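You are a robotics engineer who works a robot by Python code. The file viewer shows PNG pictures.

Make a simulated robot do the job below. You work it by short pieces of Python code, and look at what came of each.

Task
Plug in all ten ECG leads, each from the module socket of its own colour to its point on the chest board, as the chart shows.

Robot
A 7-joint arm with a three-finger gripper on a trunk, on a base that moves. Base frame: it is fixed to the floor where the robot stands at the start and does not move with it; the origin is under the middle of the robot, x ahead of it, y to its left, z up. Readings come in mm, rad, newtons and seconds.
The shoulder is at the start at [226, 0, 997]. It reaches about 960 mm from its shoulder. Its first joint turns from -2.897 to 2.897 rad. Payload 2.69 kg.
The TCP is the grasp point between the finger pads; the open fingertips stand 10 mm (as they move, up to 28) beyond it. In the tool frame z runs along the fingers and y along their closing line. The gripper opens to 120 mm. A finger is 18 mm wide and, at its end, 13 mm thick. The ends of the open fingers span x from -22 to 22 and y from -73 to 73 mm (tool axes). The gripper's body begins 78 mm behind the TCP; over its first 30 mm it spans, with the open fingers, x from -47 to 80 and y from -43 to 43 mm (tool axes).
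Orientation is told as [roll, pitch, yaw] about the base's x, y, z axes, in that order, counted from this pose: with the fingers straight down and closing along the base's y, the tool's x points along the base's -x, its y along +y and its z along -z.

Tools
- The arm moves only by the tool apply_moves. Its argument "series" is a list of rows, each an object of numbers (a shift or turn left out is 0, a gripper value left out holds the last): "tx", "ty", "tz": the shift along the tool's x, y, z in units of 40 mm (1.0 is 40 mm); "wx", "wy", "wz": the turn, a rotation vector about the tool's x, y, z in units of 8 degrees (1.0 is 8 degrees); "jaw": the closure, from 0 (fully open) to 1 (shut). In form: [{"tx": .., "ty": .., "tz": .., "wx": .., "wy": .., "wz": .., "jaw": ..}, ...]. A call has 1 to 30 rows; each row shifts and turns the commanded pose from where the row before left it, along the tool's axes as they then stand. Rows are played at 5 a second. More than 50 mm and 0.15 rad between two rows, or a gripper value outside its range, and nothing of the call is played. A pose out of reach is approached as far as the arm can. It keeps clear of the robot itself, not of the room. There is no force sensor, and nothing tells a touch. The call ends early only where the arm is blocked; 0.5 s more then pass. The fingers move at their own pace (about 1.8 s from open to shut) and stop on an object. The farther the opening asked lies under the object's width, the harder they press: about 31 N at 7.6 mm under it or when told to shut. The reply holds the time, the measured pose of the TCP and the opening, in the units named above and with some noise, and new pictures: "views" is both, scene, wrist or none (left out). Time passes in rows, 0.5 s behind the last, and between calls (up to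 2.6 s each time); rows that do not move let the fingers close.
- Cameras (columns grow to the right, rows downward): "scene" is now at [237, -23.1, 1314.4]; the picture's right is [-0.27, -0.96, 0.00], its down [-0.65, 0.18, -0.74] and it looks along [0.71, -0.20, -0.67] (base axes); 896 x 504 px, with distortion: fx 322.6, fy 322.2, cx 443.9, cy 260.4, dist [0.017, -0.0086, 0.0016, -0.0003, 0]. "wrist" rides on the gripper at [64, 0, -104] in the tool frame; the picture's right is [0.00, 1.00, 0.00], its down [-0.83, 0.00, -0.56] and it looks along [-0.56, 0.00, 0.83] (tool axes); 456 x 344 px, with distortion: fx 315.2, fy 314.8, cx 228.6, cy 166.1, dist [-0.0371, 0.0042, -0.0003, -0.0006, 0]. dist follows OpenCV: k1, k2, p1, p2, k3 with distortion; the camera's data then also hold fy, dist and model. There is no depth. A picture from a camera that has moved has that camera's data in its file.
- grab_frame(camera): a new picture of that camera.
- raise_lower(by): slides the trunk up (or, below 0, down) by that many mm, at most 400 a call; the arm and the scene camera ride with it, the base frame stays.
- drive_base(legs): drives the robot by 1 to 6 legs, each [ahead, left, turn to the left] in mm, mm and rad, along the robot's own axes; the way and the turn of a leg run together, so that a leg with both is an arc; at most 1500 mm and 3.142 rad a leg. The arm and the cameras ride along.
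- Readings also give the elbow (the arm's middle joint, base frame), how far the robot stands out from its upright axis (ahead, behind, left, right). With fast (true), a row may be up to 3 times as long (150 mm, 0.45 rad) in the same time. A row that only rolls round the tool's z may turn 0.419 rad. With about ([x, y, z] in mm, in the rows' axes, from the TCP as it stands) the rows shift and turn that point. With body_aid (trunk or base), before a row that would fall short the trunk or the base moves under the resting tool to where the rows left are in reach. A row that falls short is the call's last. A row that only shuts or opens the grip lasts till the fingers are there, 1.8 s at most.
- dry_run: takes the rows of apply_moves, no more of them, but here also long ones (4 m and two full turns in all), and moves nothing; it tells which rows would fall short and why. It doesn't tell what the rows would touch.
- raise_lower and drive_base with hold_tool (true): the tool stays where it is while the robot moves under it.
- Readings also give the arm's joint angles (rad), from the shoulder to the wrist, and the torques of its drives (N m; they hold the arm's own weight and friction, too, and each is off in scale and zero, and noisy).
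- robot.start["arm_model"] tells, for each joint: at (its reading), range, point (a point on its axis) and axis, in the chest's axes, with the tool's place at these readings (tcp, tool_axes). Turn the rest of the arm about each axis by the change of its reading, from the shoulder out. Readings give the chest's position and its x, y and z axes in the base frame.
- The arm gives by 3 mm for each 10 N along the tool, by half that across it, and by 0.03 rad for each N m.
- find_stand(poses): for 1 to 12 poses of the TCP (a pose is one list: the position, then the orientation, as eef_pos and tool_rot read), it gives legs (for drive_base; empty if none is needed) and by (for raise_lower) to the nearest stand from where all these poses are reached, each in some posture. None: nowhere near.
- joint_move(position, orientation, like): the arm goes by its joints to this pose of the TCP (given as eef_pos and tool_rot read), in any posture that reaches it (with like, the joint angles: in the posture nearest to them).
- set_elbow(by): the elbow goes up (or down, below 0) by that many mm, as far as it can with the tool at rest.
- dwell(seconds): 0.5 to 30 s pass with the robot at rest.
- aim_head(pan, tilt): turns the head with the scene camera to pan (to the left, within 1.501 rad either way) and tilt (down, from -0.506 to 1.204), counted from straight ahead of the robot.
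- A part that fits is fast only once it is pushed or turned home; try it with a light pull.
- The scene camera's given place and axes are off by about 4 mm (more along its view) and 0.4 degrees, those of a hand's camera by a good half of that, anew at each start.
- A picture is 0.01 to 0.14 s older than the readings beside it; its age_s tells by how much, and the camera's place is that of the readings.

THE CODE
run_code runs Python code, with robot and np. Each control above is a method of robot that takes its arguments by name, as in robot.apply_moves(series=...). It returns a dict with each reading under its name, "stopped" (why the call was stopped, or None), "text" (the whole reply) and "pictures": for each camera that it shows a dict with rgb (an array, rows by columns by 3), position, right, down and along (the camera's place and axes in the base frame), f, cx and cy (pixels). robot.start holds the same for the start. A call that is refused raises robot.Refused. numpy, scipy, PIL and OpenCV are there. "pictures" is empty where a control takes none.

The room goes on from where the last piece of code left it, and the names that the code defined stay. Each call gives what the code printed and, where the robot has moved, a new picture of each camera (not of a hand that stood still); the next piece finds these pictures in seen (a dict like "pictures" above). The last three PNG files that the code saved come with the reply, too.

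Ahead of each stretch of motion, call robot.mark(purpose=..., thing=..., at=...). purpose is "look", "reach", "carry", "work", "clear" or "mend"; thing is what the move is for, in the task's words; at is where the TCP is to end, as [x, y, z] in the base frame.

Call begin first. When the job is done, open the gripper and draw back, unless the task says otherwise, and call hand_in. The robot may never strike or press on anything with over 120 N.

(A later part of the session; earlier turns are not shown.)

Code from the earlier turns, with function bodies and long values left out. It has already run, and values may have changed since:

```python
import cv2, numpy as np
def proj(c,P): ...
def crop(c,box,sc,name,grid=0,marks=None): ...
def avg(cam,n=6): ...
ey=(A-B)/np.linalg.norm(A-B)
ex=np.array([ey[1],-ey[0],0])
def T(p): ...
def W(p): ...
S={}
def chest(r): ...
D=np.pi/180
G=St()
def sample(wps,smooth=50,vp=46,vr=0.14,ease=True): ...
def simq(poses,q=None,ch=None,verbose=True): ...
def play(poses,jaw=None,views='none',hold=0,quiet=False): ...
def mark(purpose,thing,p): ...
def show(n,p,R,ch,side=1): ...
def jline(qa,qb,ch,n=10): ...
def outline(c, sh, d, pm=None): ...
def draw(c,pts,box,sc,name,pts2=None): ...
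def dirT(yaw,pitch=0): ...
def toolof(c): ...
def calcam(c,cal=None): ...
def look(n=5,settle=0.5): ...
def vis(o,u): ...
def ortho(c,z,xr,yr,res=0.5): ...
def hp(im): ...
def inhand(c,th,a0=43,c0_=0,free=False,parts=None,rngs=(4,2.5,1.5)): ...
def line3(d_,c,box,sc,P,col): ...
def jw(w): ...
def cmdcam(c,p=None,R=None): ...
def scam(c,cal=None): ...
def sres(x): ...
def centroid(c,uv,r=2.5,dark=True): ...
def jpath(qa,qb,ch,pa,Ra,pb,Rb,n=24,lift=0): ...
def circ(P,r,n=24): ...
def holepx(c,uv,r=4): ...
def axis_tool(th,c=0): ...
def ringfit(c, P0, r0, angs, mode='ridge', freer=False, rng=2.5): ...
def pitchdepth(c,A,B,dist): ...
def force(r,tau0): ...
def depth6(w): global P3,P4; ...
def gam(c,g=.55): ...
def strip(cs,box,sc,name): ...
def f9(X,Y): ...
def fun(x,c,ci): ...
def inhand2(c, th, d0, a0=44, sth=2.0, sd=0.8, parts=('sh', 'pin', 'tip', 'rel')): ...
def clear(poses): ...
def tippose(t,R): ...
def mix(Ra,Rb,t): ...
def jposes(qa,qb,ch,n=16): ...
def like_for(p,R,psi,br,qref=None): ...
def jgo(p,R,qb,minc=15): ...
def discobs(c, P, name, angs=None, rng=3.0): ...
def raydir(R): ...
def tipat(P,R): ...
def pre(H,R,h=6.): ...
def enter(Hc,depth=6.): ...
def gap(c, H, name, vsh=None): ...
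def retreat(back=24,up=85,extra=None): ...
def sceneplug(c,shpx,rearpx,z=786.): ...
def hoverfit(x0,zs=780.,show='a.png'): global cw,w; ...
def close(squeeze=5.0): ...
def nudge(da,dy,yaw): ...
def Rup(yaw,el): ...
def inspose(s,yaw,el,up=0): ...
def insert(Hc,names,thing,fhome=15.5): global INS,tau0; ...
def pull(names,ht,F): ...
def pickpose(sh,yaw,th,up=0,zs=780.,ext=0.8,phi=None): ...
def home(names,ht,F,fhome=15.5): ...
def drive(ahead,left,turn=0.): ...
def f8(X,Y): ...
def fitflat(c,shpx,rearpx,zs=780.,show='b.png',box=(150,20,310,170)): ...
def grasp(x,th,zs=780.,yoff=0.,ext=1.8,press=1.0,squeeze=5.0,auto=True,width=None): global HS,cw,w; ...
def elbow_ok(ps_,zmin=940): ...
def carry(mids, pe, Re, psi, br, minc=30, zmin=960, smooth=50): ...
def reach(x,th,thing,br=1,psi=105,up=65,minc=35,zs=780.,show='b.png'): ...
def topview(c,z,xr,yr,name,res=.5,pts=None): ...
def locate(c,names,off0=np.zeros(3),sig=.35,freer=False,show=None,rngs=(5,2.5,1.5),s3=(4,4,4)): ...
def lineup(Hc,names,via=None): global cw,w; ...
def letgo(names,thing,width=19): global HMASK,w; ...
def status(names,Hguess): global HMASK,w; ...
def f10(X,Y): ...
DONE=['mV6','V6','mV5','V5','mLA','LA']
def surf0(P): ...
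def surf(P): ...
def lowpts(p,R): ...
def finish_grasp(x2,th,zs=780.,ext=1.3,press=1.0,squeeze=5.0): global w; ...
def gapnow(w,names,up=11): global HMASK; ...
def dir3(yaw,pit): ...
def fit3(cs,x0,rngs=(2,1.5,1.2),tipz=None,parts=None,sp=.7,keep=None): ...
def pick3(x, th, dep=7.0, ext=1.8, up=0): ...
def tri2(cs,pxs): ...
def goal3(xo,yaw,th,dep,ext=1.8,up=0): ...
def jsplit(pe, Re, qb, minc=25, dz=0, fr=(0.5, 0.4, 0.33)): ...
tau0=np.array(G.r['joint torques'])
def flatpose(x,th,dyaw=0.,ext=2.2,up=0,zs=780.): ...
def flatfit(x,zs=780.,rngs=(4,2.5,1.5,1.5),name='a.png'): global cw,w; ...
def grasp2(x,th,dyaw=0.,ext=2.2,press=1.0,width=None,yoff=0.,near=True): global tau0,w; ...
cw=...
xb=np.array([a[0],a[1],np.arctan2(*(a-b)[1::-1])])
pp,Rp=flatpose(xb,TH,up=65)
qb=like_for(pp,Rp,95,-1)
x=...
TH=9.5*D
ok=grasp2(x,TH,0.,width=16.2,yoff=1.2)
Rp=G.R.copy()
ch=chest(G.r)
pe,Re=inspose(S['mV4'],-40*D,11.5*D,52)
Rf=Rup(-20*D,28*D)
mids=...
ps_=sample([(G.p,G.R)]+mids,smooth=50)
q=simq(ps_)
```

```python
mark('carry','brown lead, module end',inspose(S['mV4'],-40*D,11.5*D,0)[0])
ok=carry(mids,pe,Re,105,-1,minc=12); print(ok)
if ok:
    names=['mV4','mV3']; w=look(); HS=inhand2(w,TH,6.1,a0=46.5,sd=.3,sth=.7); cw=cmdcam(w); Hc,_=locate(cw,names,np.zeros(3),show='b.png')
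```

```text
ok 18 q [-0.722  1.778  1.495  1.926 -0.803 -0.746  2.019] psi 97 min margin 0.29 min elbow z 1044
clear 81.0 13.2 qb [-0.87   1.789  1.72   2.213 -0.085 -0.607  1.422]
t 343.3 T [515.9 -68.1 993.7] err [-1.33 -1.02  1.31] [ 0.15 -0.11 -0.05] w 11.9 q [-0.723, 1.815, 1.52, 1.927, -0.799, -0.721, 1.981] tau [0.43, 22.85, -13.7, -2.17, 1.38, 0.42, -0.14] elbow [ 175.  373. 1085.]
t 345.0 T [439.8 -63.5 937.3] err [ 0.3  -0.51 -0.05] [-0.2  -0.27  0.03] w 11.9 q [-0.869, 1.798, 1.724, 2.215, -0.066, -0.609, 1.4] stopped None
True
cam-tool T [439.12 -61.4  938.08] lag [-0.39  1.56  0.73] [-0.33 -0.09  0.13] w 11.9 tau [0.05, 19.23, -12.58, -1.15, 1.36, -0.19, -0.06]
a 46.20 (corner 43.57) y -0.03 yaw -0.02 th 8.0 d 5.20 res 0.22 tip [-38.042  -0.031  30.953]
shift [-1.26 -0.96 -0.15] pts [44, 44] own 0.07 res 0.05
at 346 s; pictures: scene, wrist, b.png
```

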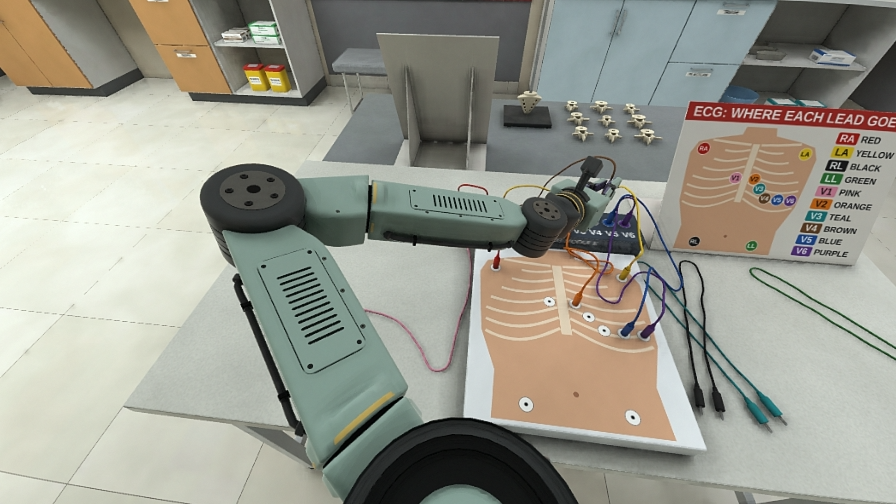

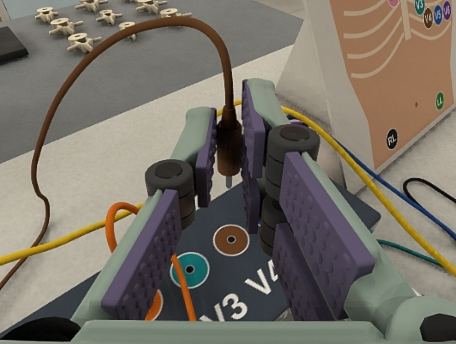

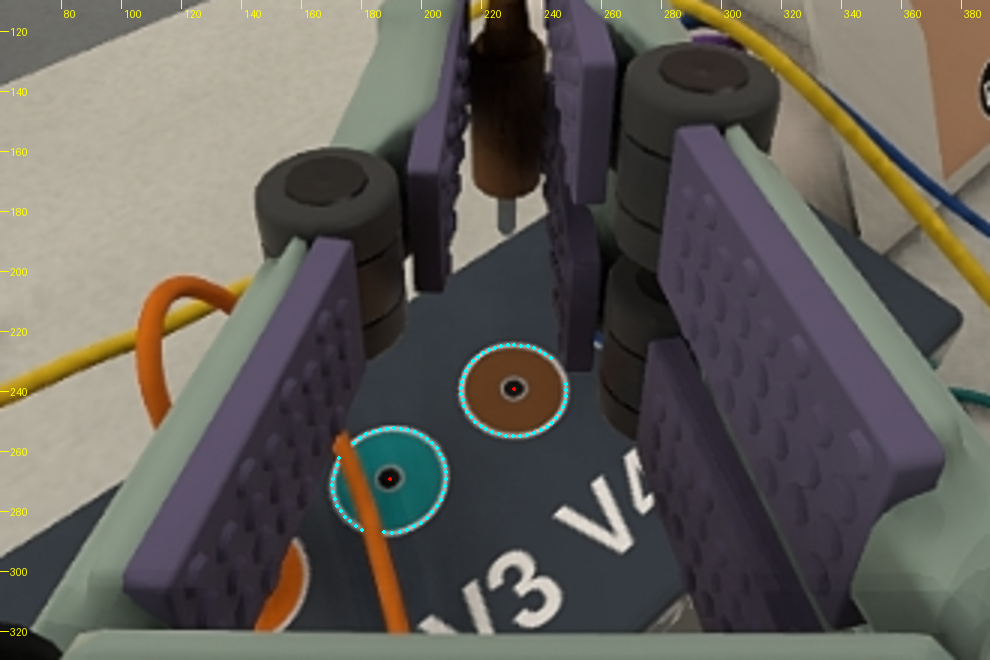

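```python
HS['tip']=np.array([-38.15,-0.05,31.25]); Hc=lineup(Hc,names)
crop(gam(w,.6),(205,165,250,210),16,'a.png',grid=5,marks=proj(cw,[Hc,G.p+G.R@HS['tip']]))
```

```text
cam-tool T [433.06 -59.31 891.08] lag [-0.71  0.86  0.12] [-0.45 -0.14  0.1 ] w 11.9 tau [0.0, 19.79, -12.84, 0.19, 1.45, -0.16, -0.17]
shift [-0.3  -1.83  0.01] pts [10, 11] own 0.09 res 0.02
hole-tip [ 5.73 -4.93 -5.84]
at 348 s; pictures: scene, wrist, b.png, a.png
```

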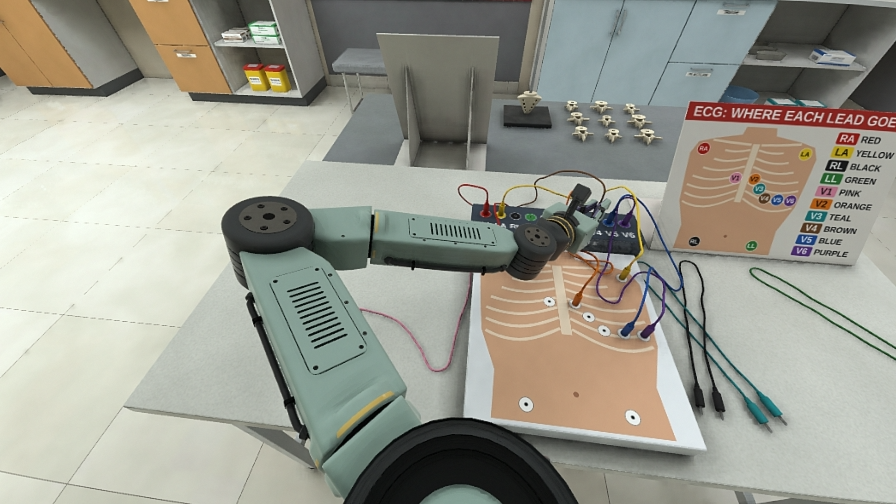

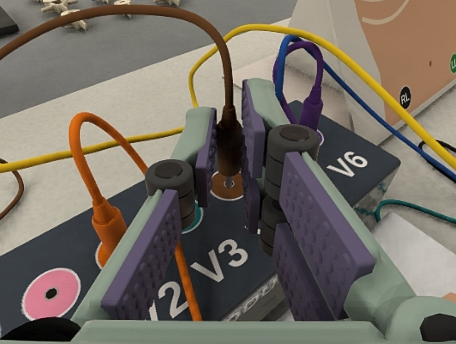

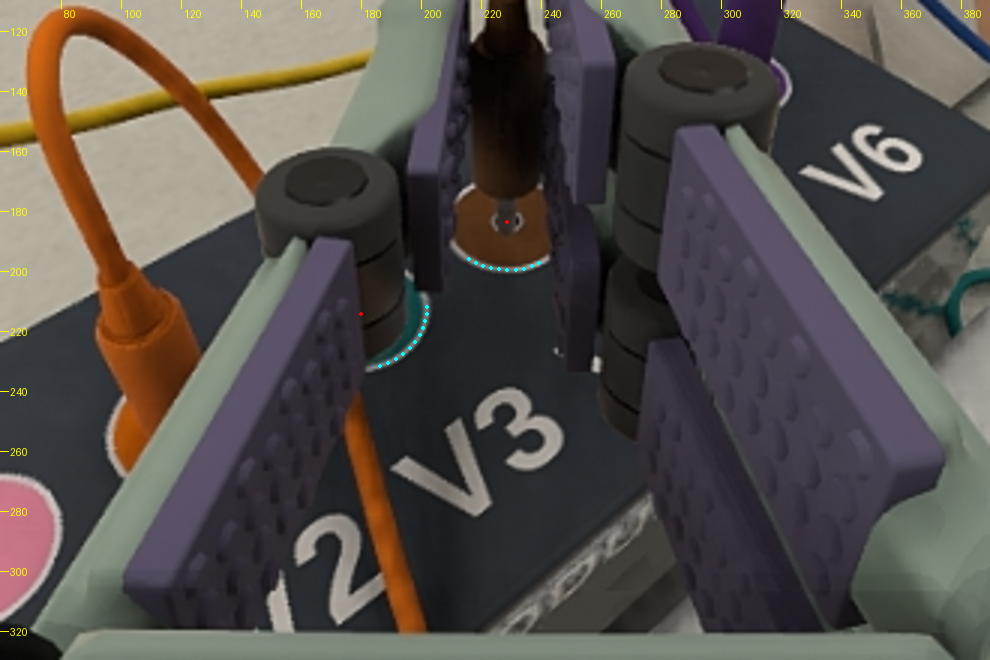

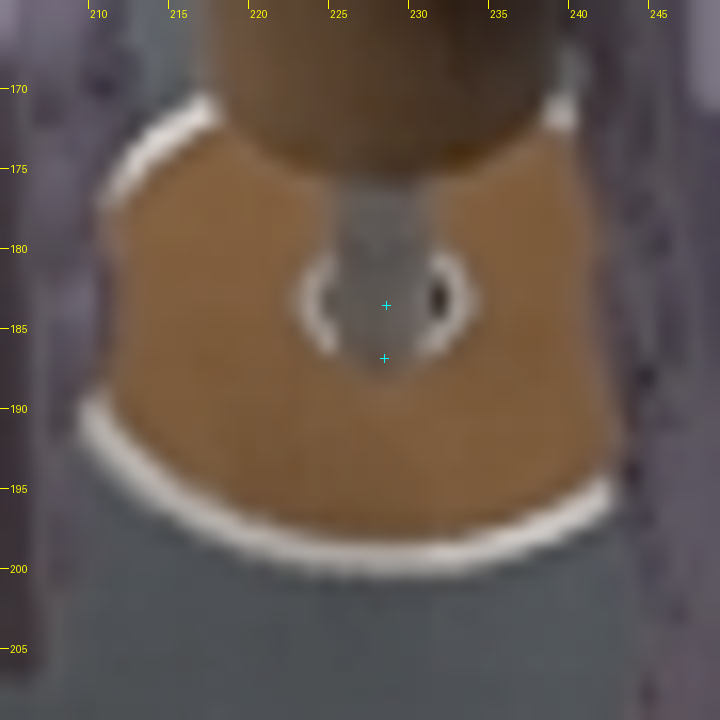

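```python
ok=insert(Hc,names,'brown lead, module end'); print(ok)
if ok: letgo(names,'brown lead, module end',width=17.5); DONE.append('mV4')
strip(INS,(200,100,260,205),5,'a.png')
```

```text
cam-tool T [439.68 -64.41 879.43] lag [0.02 0.82 1.31] [-0.42 -0.3   0.05] w 11.9 tau [0.37, 19.09, -10.87, 0.92, 0.79, -0.03, -0.17]
shift [ 0.13 -0.8   0.22] pts [9, 8] own 0.09 res 0.04
   hole-tip [0.02 0.65 5.69] F [ 1.4 -0.7  3.3]
lean [-2.7  2.2]
cam-tool T [437.99 -62.6  872.63] lag [-0.24  1.47  7.95] [-0.75 -0.77  0.06] w 11.9 tau [0.52, 16.34, -3.27, 1.1, -1.47, 0.23, -0.07]
shift [-1.08  0.56  1.88] pts [9, 0] own 0.01 res 0.03
   hole-tip [ 0.22  0.5  13.93] F [ 2.6 -2.1 16.4]
cam-tool T [436.83 -62.09 873.15] lag [-1.39  1.98 -0.19] [-0.21  0.43  0.  ] w 11.9 tau [-0.79, 21.56, -14.67, -0.62, 1.98, -0.47, -0.07]
shift [-3.2   1.41  2.41] pts [8, 0] own 0.0 res 0.01
   hole-tip [ 0.16  0.45 14.46] F [-0.8 -0.7 -3.4]
pull -3.4 gave -0.53
True
cam-tool T [438.84 -62.82 873.49] lag [0.62 1.25 0.15] [-0.21 -0.11 -0.  ] w 17.8 tau [-0.25, 18.96, -12.81, 0.47, 1.41, -0.2, -0.06]
shift [-0.63 -0.39  0.14] pts [28, 0] own 0.01 res 0.04
gap 0.66
at 353 s; pictures: scene, wrist, a.png
```

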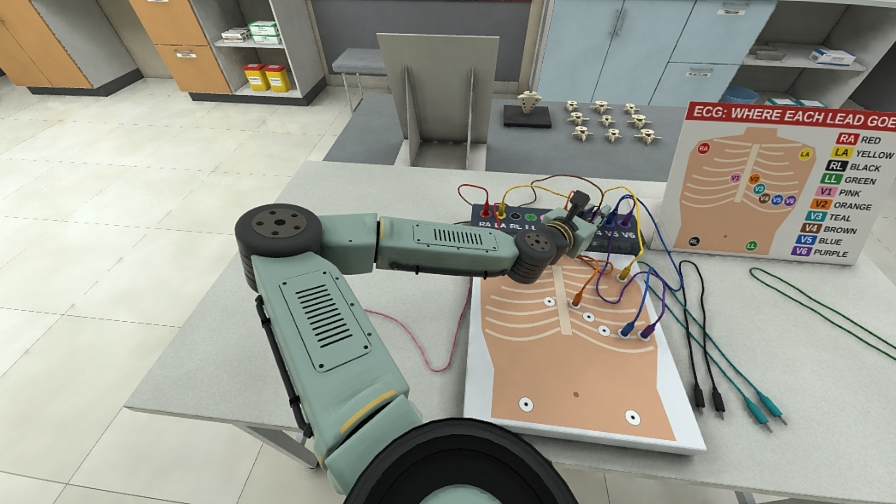

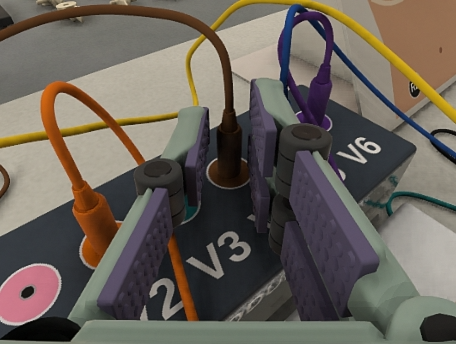

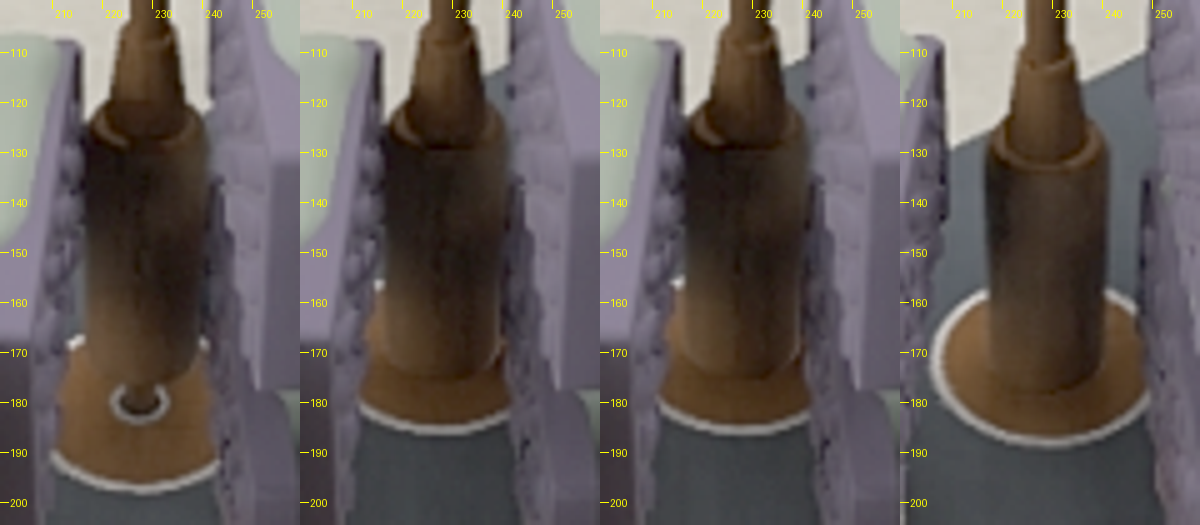

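```python
retreat(back=24,up=85); c27=scam(avg('scene',4))
xb=np.array([450,265,-94*D]); TH=10.5*D; PHI=3.5*D; pp,Rp=flatpose(xb,TH,up=120); ch=chest(G.r); qb=like_for(pp,Rp,95,-1); jline(np.array(G.r['joint angles']),qb,ch,6)
crop(c27,(300,150,660,300),4,'a.png',grid=20)
```

```text
0.0 [428. -57. 960.] [ 0.75 -0.63 -0.2 ] [ 0.15 -0.13  0.98] wrist [ 231.  110. 1012.]
0.17 [517.  40. 958.] [ 0.89 -0.34 -0.29] [0.34 0.1  0.93] wrist [ 282.  130. 1034.]
0.33 [562. 141. 941.] [ 0.89 -0.06 -0.45] [0.44 0.38 0.82] wrist [ 327.  158. 1059.]
0.5 [566. 225. 916.] [ 0.75  0.12 -0.65] [0.43 0.65 0.63] wrist [ 367.  193. 1086.]
0.67 [539. 278. 893.] [ 0.53  0.16 -0.83] [0.35 0.85 0.39] wrist [ 399.  236. 1113.]
0.83 [496. 296. 886.] [ 0.28  0.04 -0.96] [0.22 0.97 0.11] wrist [ 424.  284. 1139.]
1.0 [452. 289. 903.] [ 0.05 -0.19 -0.98] [ 0.08  0.98 -0.18] wrist [ 439.  338. 1162.]
at 355 s; pictures: scene, wrist, a.png
```

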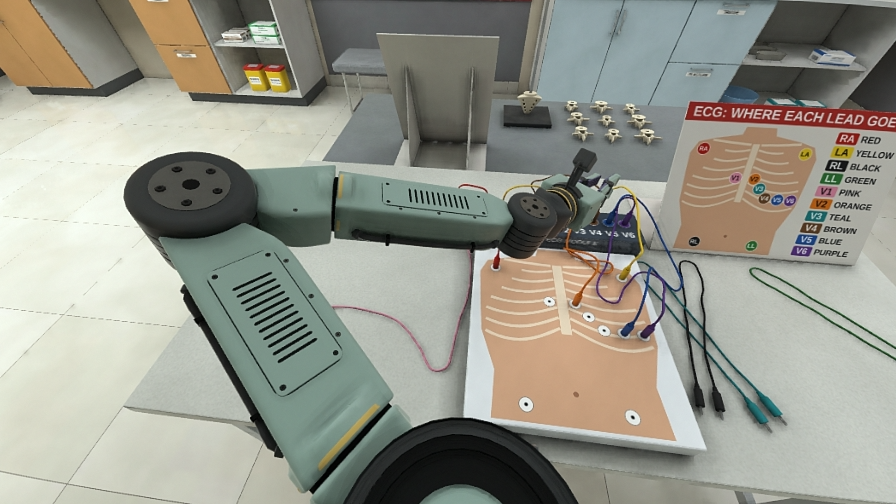

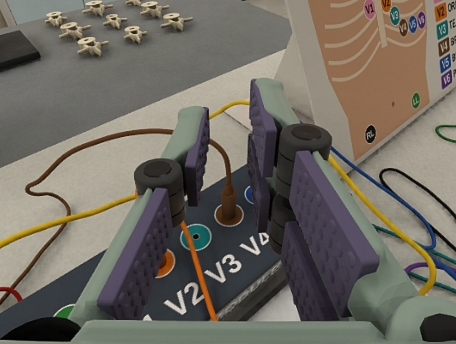

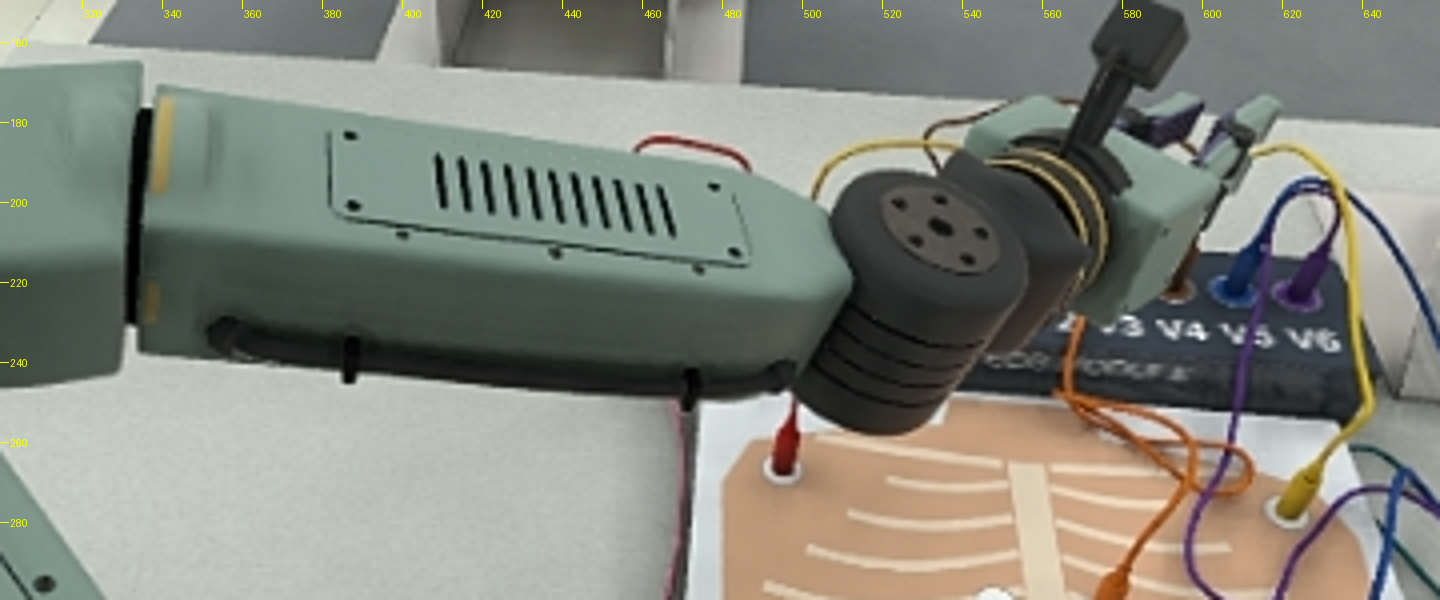

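```python
pl,Rl=tippose([490,265,905],Rup(5*D,52*D)); show('look',pl,Rl,ch); qb=like_for(pl,Rl,100,-1); jline(np.array(G.r['joint angles']),qb,ch,6)
mark('reach','brown lead, board end',W([460,270,810])); ok=jgo(pl,Rl,qb,25)
if ok: w=look(4); cw=cmdcam(w); c28=scam(avg('scene',5)); topview(cw,786,(350,620),(130,460),'a.png',res=.35)
```

```text
look        psi 80 [-1.07  1.62  1.24  1.82  1.93  1.43 -0.82] m 0.55 ez 1023 | psi 80 [-1.07  1.62  1.24  1.82 -1.21 -1.43  2.32] m 0.55 ez 1023 |
0.0 [428. -57. 960.] [ 0.75 -0.63 -0.2 ] [ 0.15 -0.13  0.98] wrist [ 231.  110. 1012.]
0.17 [484.   6. 964.] [ 0.85 -0.46 -0.25] [ 0.22 -0.12  0.97] wrist [ 259.  126. 1030.]
0.33 [522.  72. 963.] [ 0.9  -0.28 -0.33] [ 0.31 -0.11  0.94] wrist [ 285.  145. 1050.]
0.5 [543. 135. 956.] [ 0.89 -0.12 -0.43] [ 0.43 -0.08  0.9 ] wrist [ 307.  168. 1071.]
0.67 [547. 192. 947.] [ 0.83 -0.01 -0.55] [ 0.55 -0.04  0.83] wrist [ 327.  193. 1093.]
0.83 [537. 237. 938.] [ 0.74  0.06 -0.68] [0.68 0.02 0.74] wrist [ 344.  222. 1115.]
1.0 [518. 267. 931.] [ 0.61  0.05 -0.79] [0.79 0.07 0.62] wrist [ 356.  253. 1139.]
t 357.1 T [501.1 266.5 951.8] err [ 0.36  0.61 -1.31] [ 0.21 -0.14 -0.04] w 17.8 q [-1.131, 1.831, 1.407, 1.824, -1.363, -1.211, 2.255] stopped None
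cam-tool T [500.78 267.65 952.4 ] lag [-0.01  1.74 -0.72] [-0.04 -0.22  0.05] w 17.8 tau [-0.15, 23.63, -13.34, -1.62, 1.22, 0.52, -0.16]
at 358 s; pictures: scene, wrist, a.png
```

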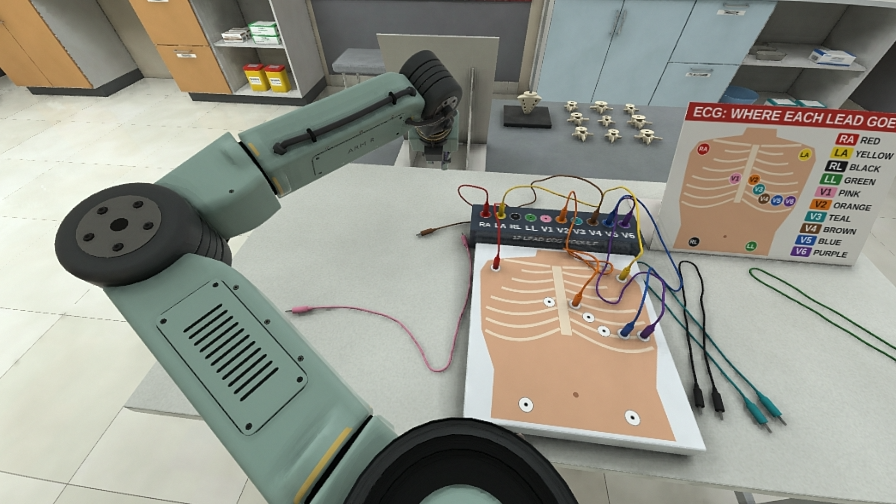

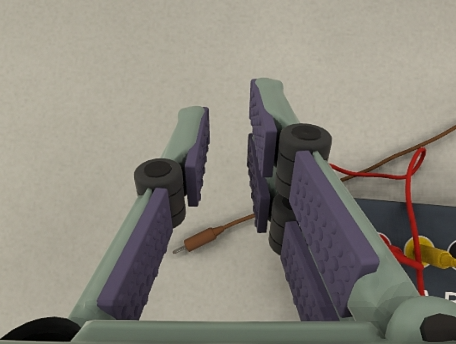

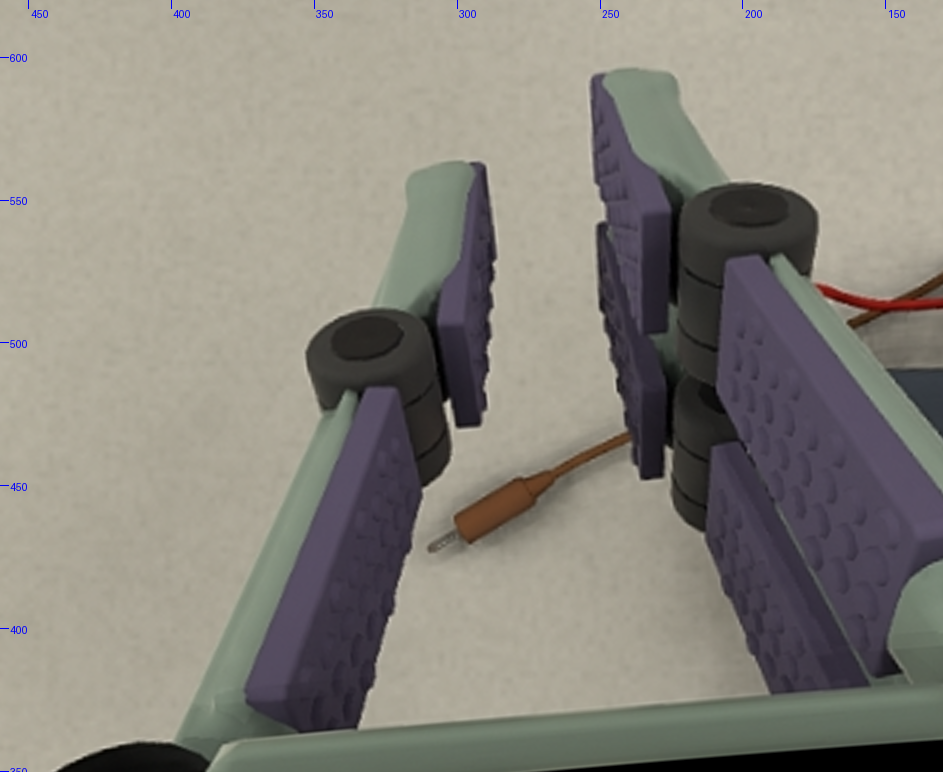

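```python
xb=fitflat(cw,(187.5,245.5),(213,232.5),show='b.png',box=(150,200,270,280))
TH=10.5*D; PHI=3.5*D; pp,Rp=flatpose(xb,TH,up=60); ch=chest(G.r); show('hover',pp,Rp,ch); qb=like_for(pp,Rp,95,1); jline(np.array(G.r['joint angles']),qb,ch,8)
```

```text
plug [434.38 298.66] yaw 121.4 res 0.22
hover       psi 105 [-0.8   1.87  1.67  1.32  1.3   1.74  0.52] m 0.27 ez 1099 | psi 105 [-0.8   1.87  1.67  1.32 -1.84 -1.74 -2.62] m 0.27 ez 1099 |
0.0 [518. 268. 931.] [ 0.62  0.05 -0.79] [0.78 0.07 0.62] wrist [ 355.  254. 1138.]
0.12 [ 611.  241. 1022.] [ 0.9  -0.05 -0.43] [0.43 0.13 0.89] wrist [ 373.  255. 1136.]
0.25 [ 643.  184. 1111.] [ 0.96 -0.27 -0.08] [0.12 0.13 0.98] wrist [ 391.  255. 1133.]
0.38 [ 625.  108. 1153.] [ 0.83 -0.56  0.09] [-0.05  0.1   0.99] wrist [ 408.  254. 1129.]
0.5 [ 580.   41. 1128.] [ 0.59 -0.81  0.01] [-0.07 -0.04  1.  ] wrist [ 424.  254. 1124.]
0.62 [ 533.   17. 1044.] [ 0.35 -0.89 -0.29] [-0.01 -0.31  0.95] wrist [ 440.  252. 1120.]
0.75 [497.  57. 940.] [ 0.16 -0.73 -0.66] [ 0.12 -0.65  0.75] wrist [ 456.  250. 1114.]
0.88 [472. 155. 862.] [ 0.   -0.35 -0.94] [ 0.29 -0.89  0.34] wrist [ 471.  248. 1108.]
1.0 [447. 278. 843.] [-0.15  0.12 -0.98] [ 0.5  -0.84 -0.18] wrist [ 485.  246. 1102.]
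at 358 s; pictures: b.png
```

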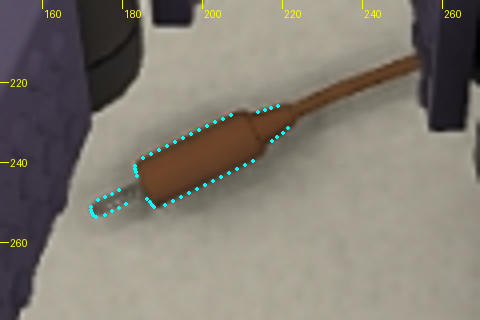

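```python
for up,dy in ((150,0),(130,60),(110,100)):
    ph=pp+[0,0,up-60]+dy*ey; qb=like_for(ph,Rp,95,1); print(up,dy,qb)
    for p,R in jposes(np.array(G.r['joint angles']),qb,ch,16)[10:]: print('   ',T(p+28*R[:,2]).round(),end='')
    print()
```

```text
150 0 [-0.761  1.874  1.461  1.204  1.366  1.966  0.552]
    [ 530.   14. 1098.]    [ 513.   28. 1049.]    [ 499.   58. 1003.]    [488. 103. 964.]    [477. 158. 938.]    [464. 219. 927.]    [447. 278. 933.]
130 60 [-0.84   1.847  1.486  1.18   1.41   1.934  0.67 ]
    [ 551.   58. 1085.]    [ 535.   75. 1035.]    [520. 108. 987.]    [506. 156. 947.]    [490. 214. 920.]    [471. 277. 908.]    [447. 338. 913.]
110 100 [-0.883  1.82   1.509  1.153  1.446  1.902  0.751]
    [ 568.   90. 1073.]    [ 551.  108. 1022.]    [536. 143. 973.]    [519. 192. 931.]    [499. 252. 902.]    [476. 316. 889.]    [447. 378. 893.]
at 358 s; pictures: none, as the robot has not moved
```

```python
ph=pp+[0,0,90]+20*ey; qb=like_for(ph,Rp,100,1); mark('reach','brown lead, board end',pp-[0,0,60]); ok=jgo(ph,Rp,qb,30)
if ok:
    play(sample([(G.p,G.R),(pp+[0,0,15],Rp),(pp-[0,0,15],Rp)],smooth=20,vp=36),jaw=jw(19),quiet=True); x=hoverfit(xb,show='b.png')
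    ok=grasp2(x,TH); print(ok)
```

```text
t 362.6 T [450.7 294.8 960.3] err [-0.03 -0.05 -0.62] [ 0.23  0.19 -0.03] w 17.8 q [-0.787, 1.929, 1.539, 1.182, 1.304, 1.922, 0.611] stopped None
cam-tool T [450.43 275.59 856.5 ] lag [-0.32  0.79  0.58] [0.   0.02 0.29] w 19.0 tau [-0.17, 29.52, -11.45, -2.04, 0.09, 0.23, 0.01]
plug [435.44 297.25] yaw 120.9 res 0.21 moved [ 1.06 -1.42 -0.01]
cam-tool T [451.32 274.11 818.44] lag [-0.27  0.87  1.52] [0.05 0.13 0.34] w 19.0 tau [-0.39, 29.63, -11.78, -0.59, 0.13, 0.31, -0.09]
fit [435.95 294.79] yaw 120.8 moved [ 0.51 -2.45 -0.  ] res 0.22
cam-tool T [453.16 272.11 810.4 ] lag [1.08 1.34 0.48] [0.15 0.18 0.4 ] w 19.0 tau [-0.12, 29.3, -11.55, -1.04, 0.12, 0.24, -0.11]
a 47.93 (corner 43.26) y 0.48 yaw -0.18 pitch,n  res 0.16 sh [-26.189   0.481  30.833]
F [-0.2 -0.   0.6]
not closed
False
at 367 s; pictures: scene, wrist, b.png, a.png
```

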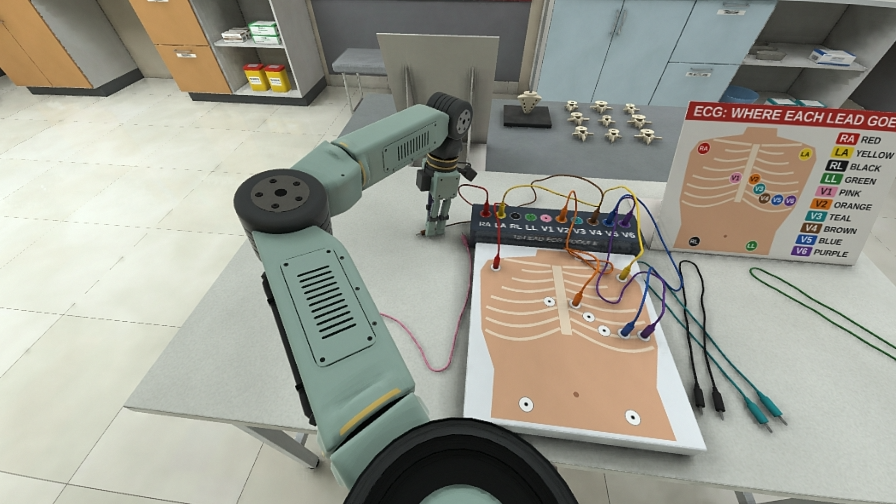

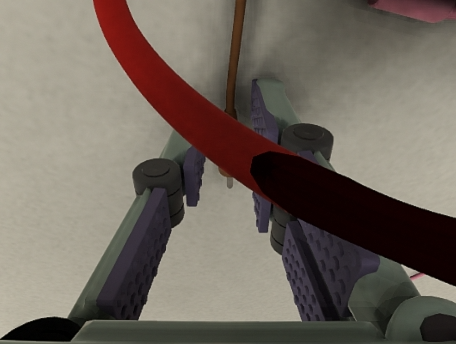

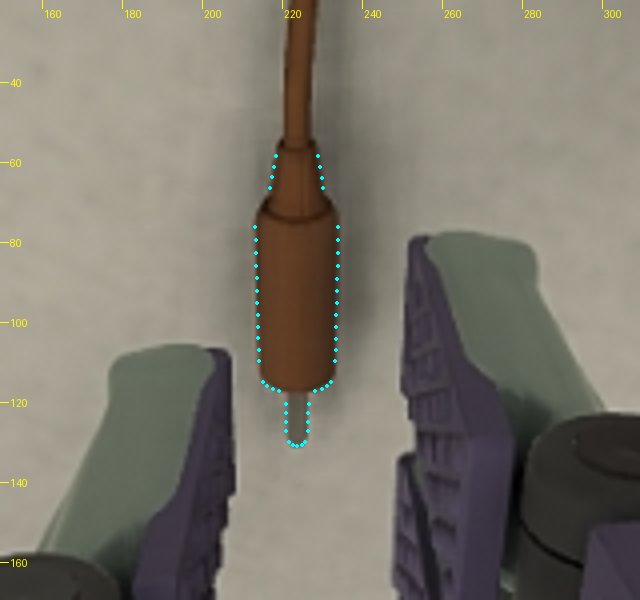

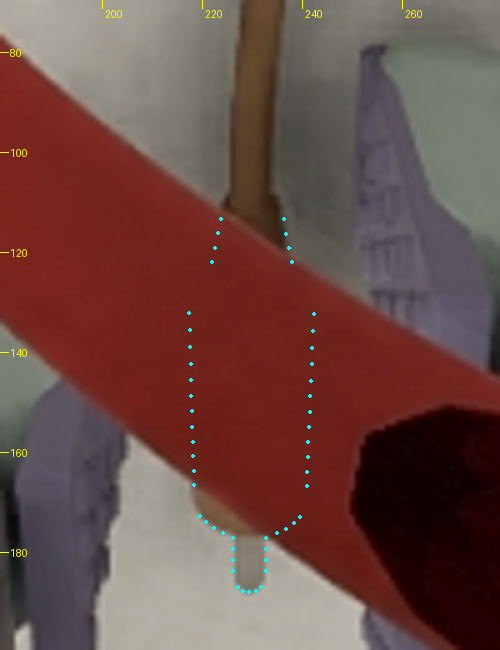

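```python
p1=G.p+2.0*dirT(x[2])+.4*G.R[:,1]
play([(p1+[0,0,.8],G.R),(p1-[0,0,1.0],G.R)],quiet=True); w=look(4); xx,sh,dd,t=inhand(w,TH,45.8,parts=('pin','tip')); F=force(G.r,tau0); print('F',F.round(1))
draw(dict(t,rgb=gam(w,.7)),proj(t,[o[1] for o in outline(t,sh,dd)]),(180,70,280,200),5,'a.png')
if .8<xx[0]-44*np.cos(TH)<4 and abs(xx[1])<2.5 and F[2]>1.2: print(close())
```

```text
cam-tool T [451.18 272.88 811.07] lag [0.47 0.6  2.13] [-0.    0.12  0.24] w 19.2 tau [-0.69, 26.88, -10.67, -1.22, 0.34, 0.16, -0.09]
a 46.68 (corner 43.26) y -0.24 yaw 0.53 pitch,n  res 0.17 sh [-24.951  -0.237  30.603]
F [-0.2 -1.2  4.2]
width 12.1
True
at 370 s; pictures: scene, wrist, a.png
```

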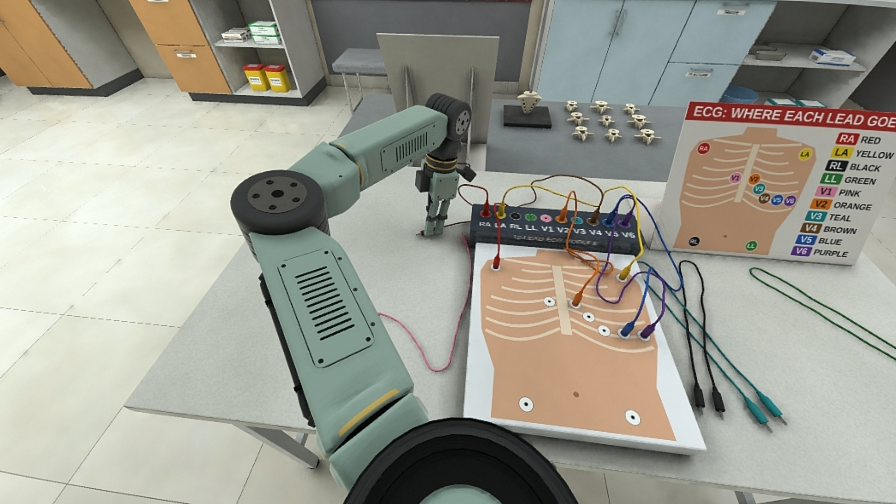

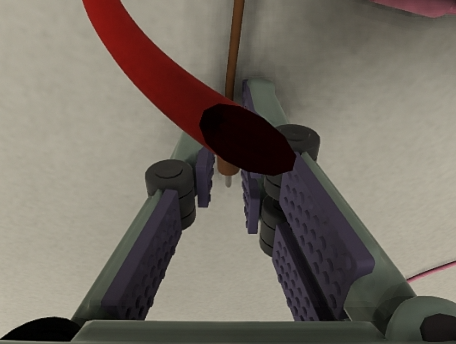

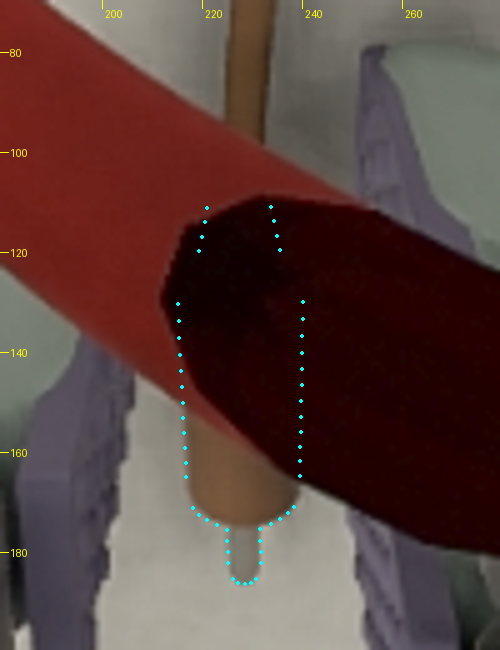

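```python
Rp=G.R.copy(); HS=dict(HS); HS['tip']=np.array([-38.4,-0.3,32.5]); HS['d']=np.array([-np.cos(TH),0,np.sin(TH)]); ch=chest(G.r)
pe,Re=inspose(S['V4'],-92*D,13.8*D,55); show('V4',pe,Re,ch); show('down',pe-[0,0,69],Re,ch)
mids=[(G.p+[0,0,60]+10*ey,Rp),tippose([560,290,880],mix(Rp,Rup(-50*D,45*D),.55)),tippose([630,170,905],Rup(-52*D,45*D)),tippose([625,10,940],Rup(-60*D,36*D)),tippose([560,-115,955],Rup(-70*D,30*D)),tippose([400,-125,955],Rup(-84*D,24*D))]
for k in range(2,7):
    ps_=sample([(G.p,G.R)]+mids[:k],smooth=50); q=simq(ps_)
print(clear(ps_[2:])); jline(q,like_for(pe,Re,105,1),ch,4)
```

```text
V4          psi 105 [-1.24  1.79  1.74  2.4  -0.03  0.45  1.7 ] m 0.16 ez 1068 | psi 90 [-1.27  1.54  1.64  2.4  -2.62 -0.51 -1.96] m 0.16 ez 985 |
down        psi 105 [-1.19  1.7   1.93  2.36 -0.01  0.42  1.87] m 0.20 ez 1030 | psi 90 [-1.26  1.47  1.83  2.36 -2.56 -0.49 -1.81] m 0.20 ez 951 |
ok 7 q [-0.703  1.728  1.394  0.882  1.319  1.554  0.726] psi 85 min margin 0.25 min elbow z 1060
ok 10 q [-0.671  1.61   1.244  0.979  1.275  1.213  0.628] psi 74 min margin 0.25 min elbow z 1023
ok 13 q [-0.532  1.608  1.235  1.07   1.224  1.061  0.572] psi 74 min margin 0.24 min elbow z 1022
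ok 16 q [-0.477  1.575  1.233  1.279  1.204  0.945  0.511] psi 74 min margin 0.24 min elbow z 1011
ok 19 q [-0.709  1.446  1.203  1.792  1.131  0.898  0.493] psi 71 min margin 0.24 min elbow z 965
74.9
0.0 [ 401. -137.  992.] [ 0.1  -0.91 -0.41] [ 0.04 -0.4   0.91] wrist [ 376.  103. 1099.]
0.25 [ 331. -128.  978.] [-0.03 -0.93 -0.37] [-0.09 -0.37  0.93] wrist [ 340.  116. 1076.]
0.5 [ 273. -112.  958.] [-0.11 -0.94 -0.32] [-0.12 -0.31  0.94] wrist [ 302.  136. 1043.]
0.75 [231. -91. 936.] [-0.11 -0.96 -0.27] [-0.09 -0.26  0.96] wrist [ 260.  161. 1007.]
1.0 [202. -66. 910.] [-0.03 -0.97 -0.24] [-0.01 -0.24  0.97] wrist [211. 189. 973.]
at 370 s; pictures: none, as the robot has not moved
```

```python
mark('carry','brown lead, board end',inspose(S['V4'],-92*D,13.8*D,0)[0])
mids[-1]=tippose([400,-118,958],Rup(-84*D,24*D)); mids.append(tippose([300,-85,950],Rup(-90*D,22*D)))
ok=carry(mids,pe+[0,0,8],Re,105,1,minc=12,zmin=925); print(ok)
if ok:
    names=['V4','V3']; w=look(); HS=inhand2(w,TH,6.1,a0=46.5,sd=.3,sth=.7); cw=cmdcam(w); Hc,_=locate(cw,names,np.zeros(3),show='b.png'); c29=scam(avg('scene',5)); crop(c29,(440,150,700,350),5,'a.png',grid=20)
```

```text
ok 22 q [-0.892  1.303  1.148  2.085  1.112  0.977  0.472] psi 64 min margin 0.24 min elbow z 916
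mid bad
False
at 370 s; pictures: none, as the robot has not moved
```

```python
mids=mids[:-1]; mids[-1]=tippose([380,-112,960],Rup(-85*D,24*D))
ok=carry(mids,pe+[0,0,12],Re,105,1,minc=12,zmin=935); print(ok)
if ok:
    names=['V4','V3']; w=look(); HS=inhand2(w,TH,6.1,a0=46.5,sd=.3,sth=.7); cw=cmdcam(w); Hc,_=locate(cw,names,np.zeros(3),show='b.png'); c29=scam(avg('scene',5)); crop(c29,(440,150,700,350),5,'a.png',grid=20)
```

```text
ok 20 q [-0.75   1.424  1.174  1.853  1.132  0.93   0.476] psi 69 min margin 0.24 min elbow z 958
clear 75.6 28.5 qb [-1.248  1.8    1.705  2.403 -0.037  0.456  1.667]
t 374.4 T [ 377.5 -100.4 1009.5] err [-1.01 -2.37  1.2 ] [0.16 0.13 0.2 ] w 12.1 q [-0.744, 1.419, 1.162, 1.861, 1.148, 0.937, 0.452] tau [0.81, 22.08, -13.17, 0.6, -0.87, -0.95, -0.05] elbow [175. 388. 956.]
t 376.6 T [201.4 -39.5 928.6] err [-1.11 -0.52  0.06] [ 0.05 -0.1  -0.29] w 12.1 q [-1.248, 1.808, 1.698, 2.407, -0.049, 0.457, 1.672] stopped None
True
cam-tool T [201.54 -38.94 928.9 ] lag [-0.96  0.02  0.35] [ 0.04  0.2  -0.22] w 12.1 tau [0.17, 14.62, -10.53, -0.32, -0.99, 0.16, -0.17]
a 46.94 (corner 43.25) y -0.40 yaw -0.86 th 10.6 d 6.19 res 0.30 tip [-38.738  -0.605  32.832]
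shift [-0.41 -0.06 -0.44] pts [48, 48] own 0.03 res 0.07
at 378 s; pictures: scene, wrist, b.png, a.png
```

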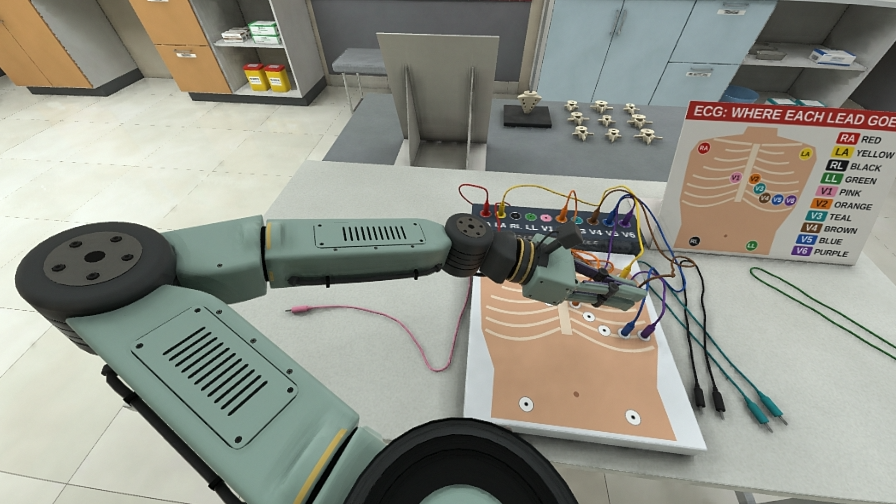

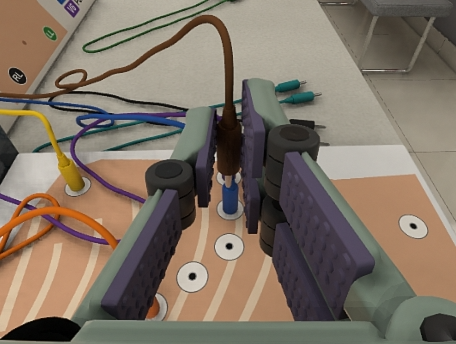

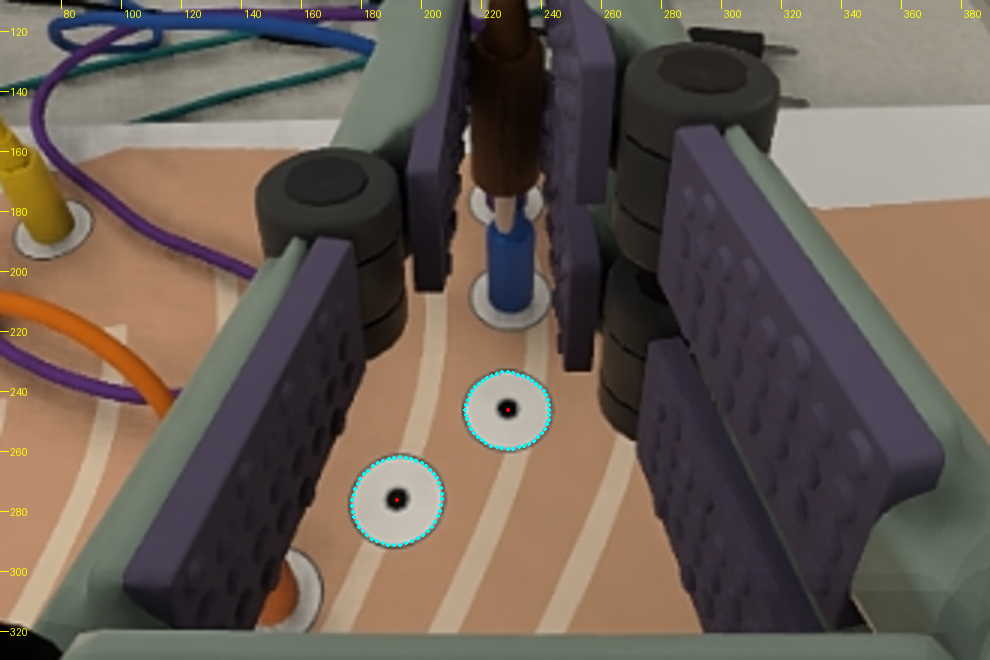

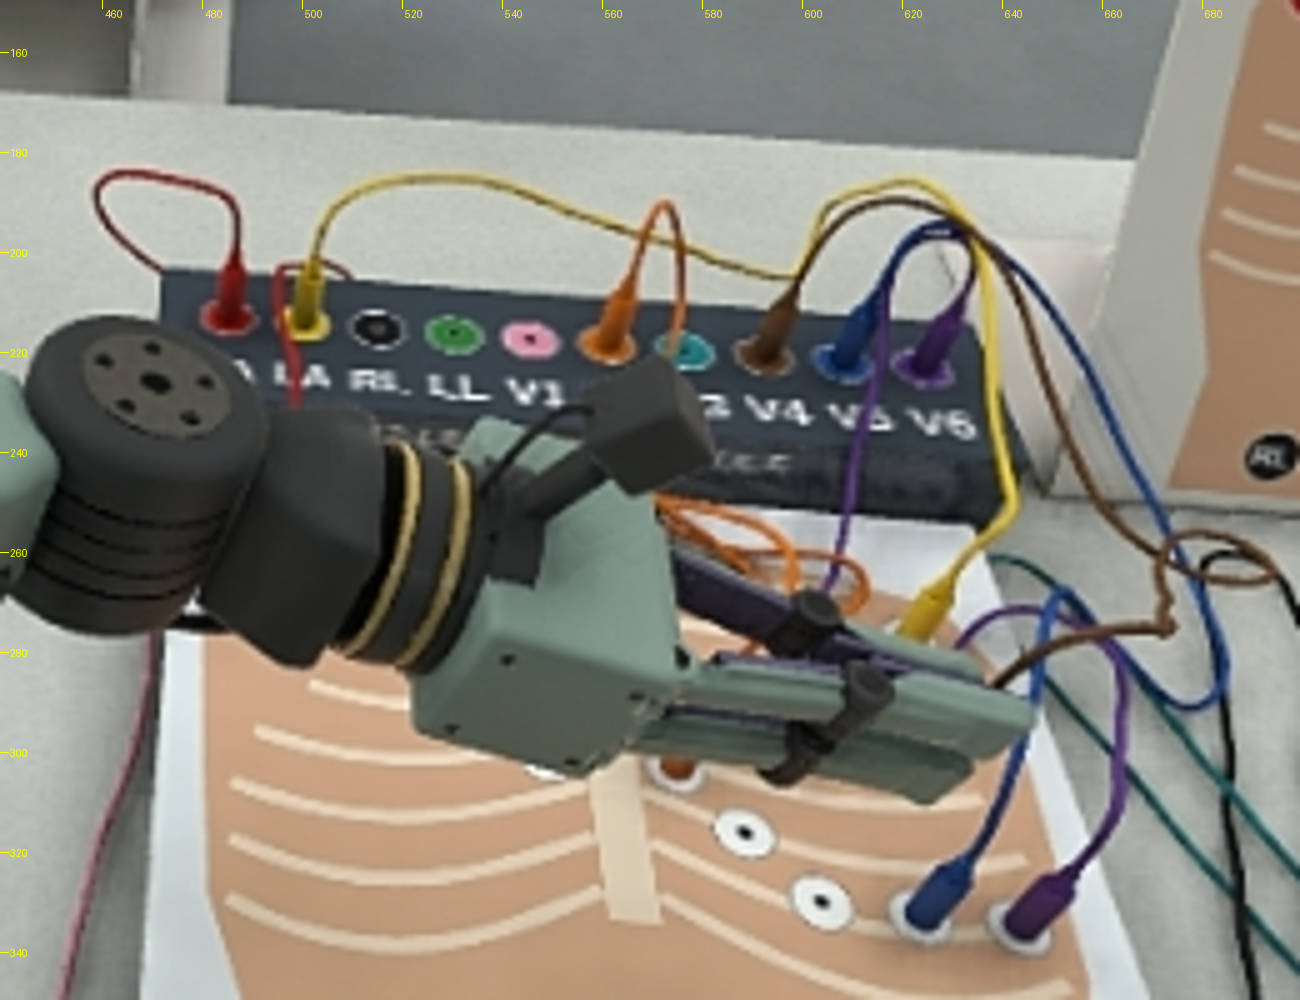

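```python
HS['tip']=np.array([-38.6,-0.55,32.6]); Hc=lineup(Hc,names)
crop(gam(w,.8),(205,165,250,210),16,'a.png',grid=5,marks=proj(cw,[Hc,G.p+G.R@HS['tip']]))
```

```text
cam-tool T [201.7  -32.32 866.45] lag [-0.32  0.89 -0.87] [ 0.07  0.15 -0.16] w 12.1 tau [-0.55, 15.68, -10.54, 0.73, -0.95, 0.27, -0.11]
shift [-1.09 -0.54 -0.25] pts [13, 13] own 0.1 res 0.05
hole-tip [-0.8  -6.32 -5.8 ]
at 380 s; pictures: scene, wrist, b.png, a.png
```

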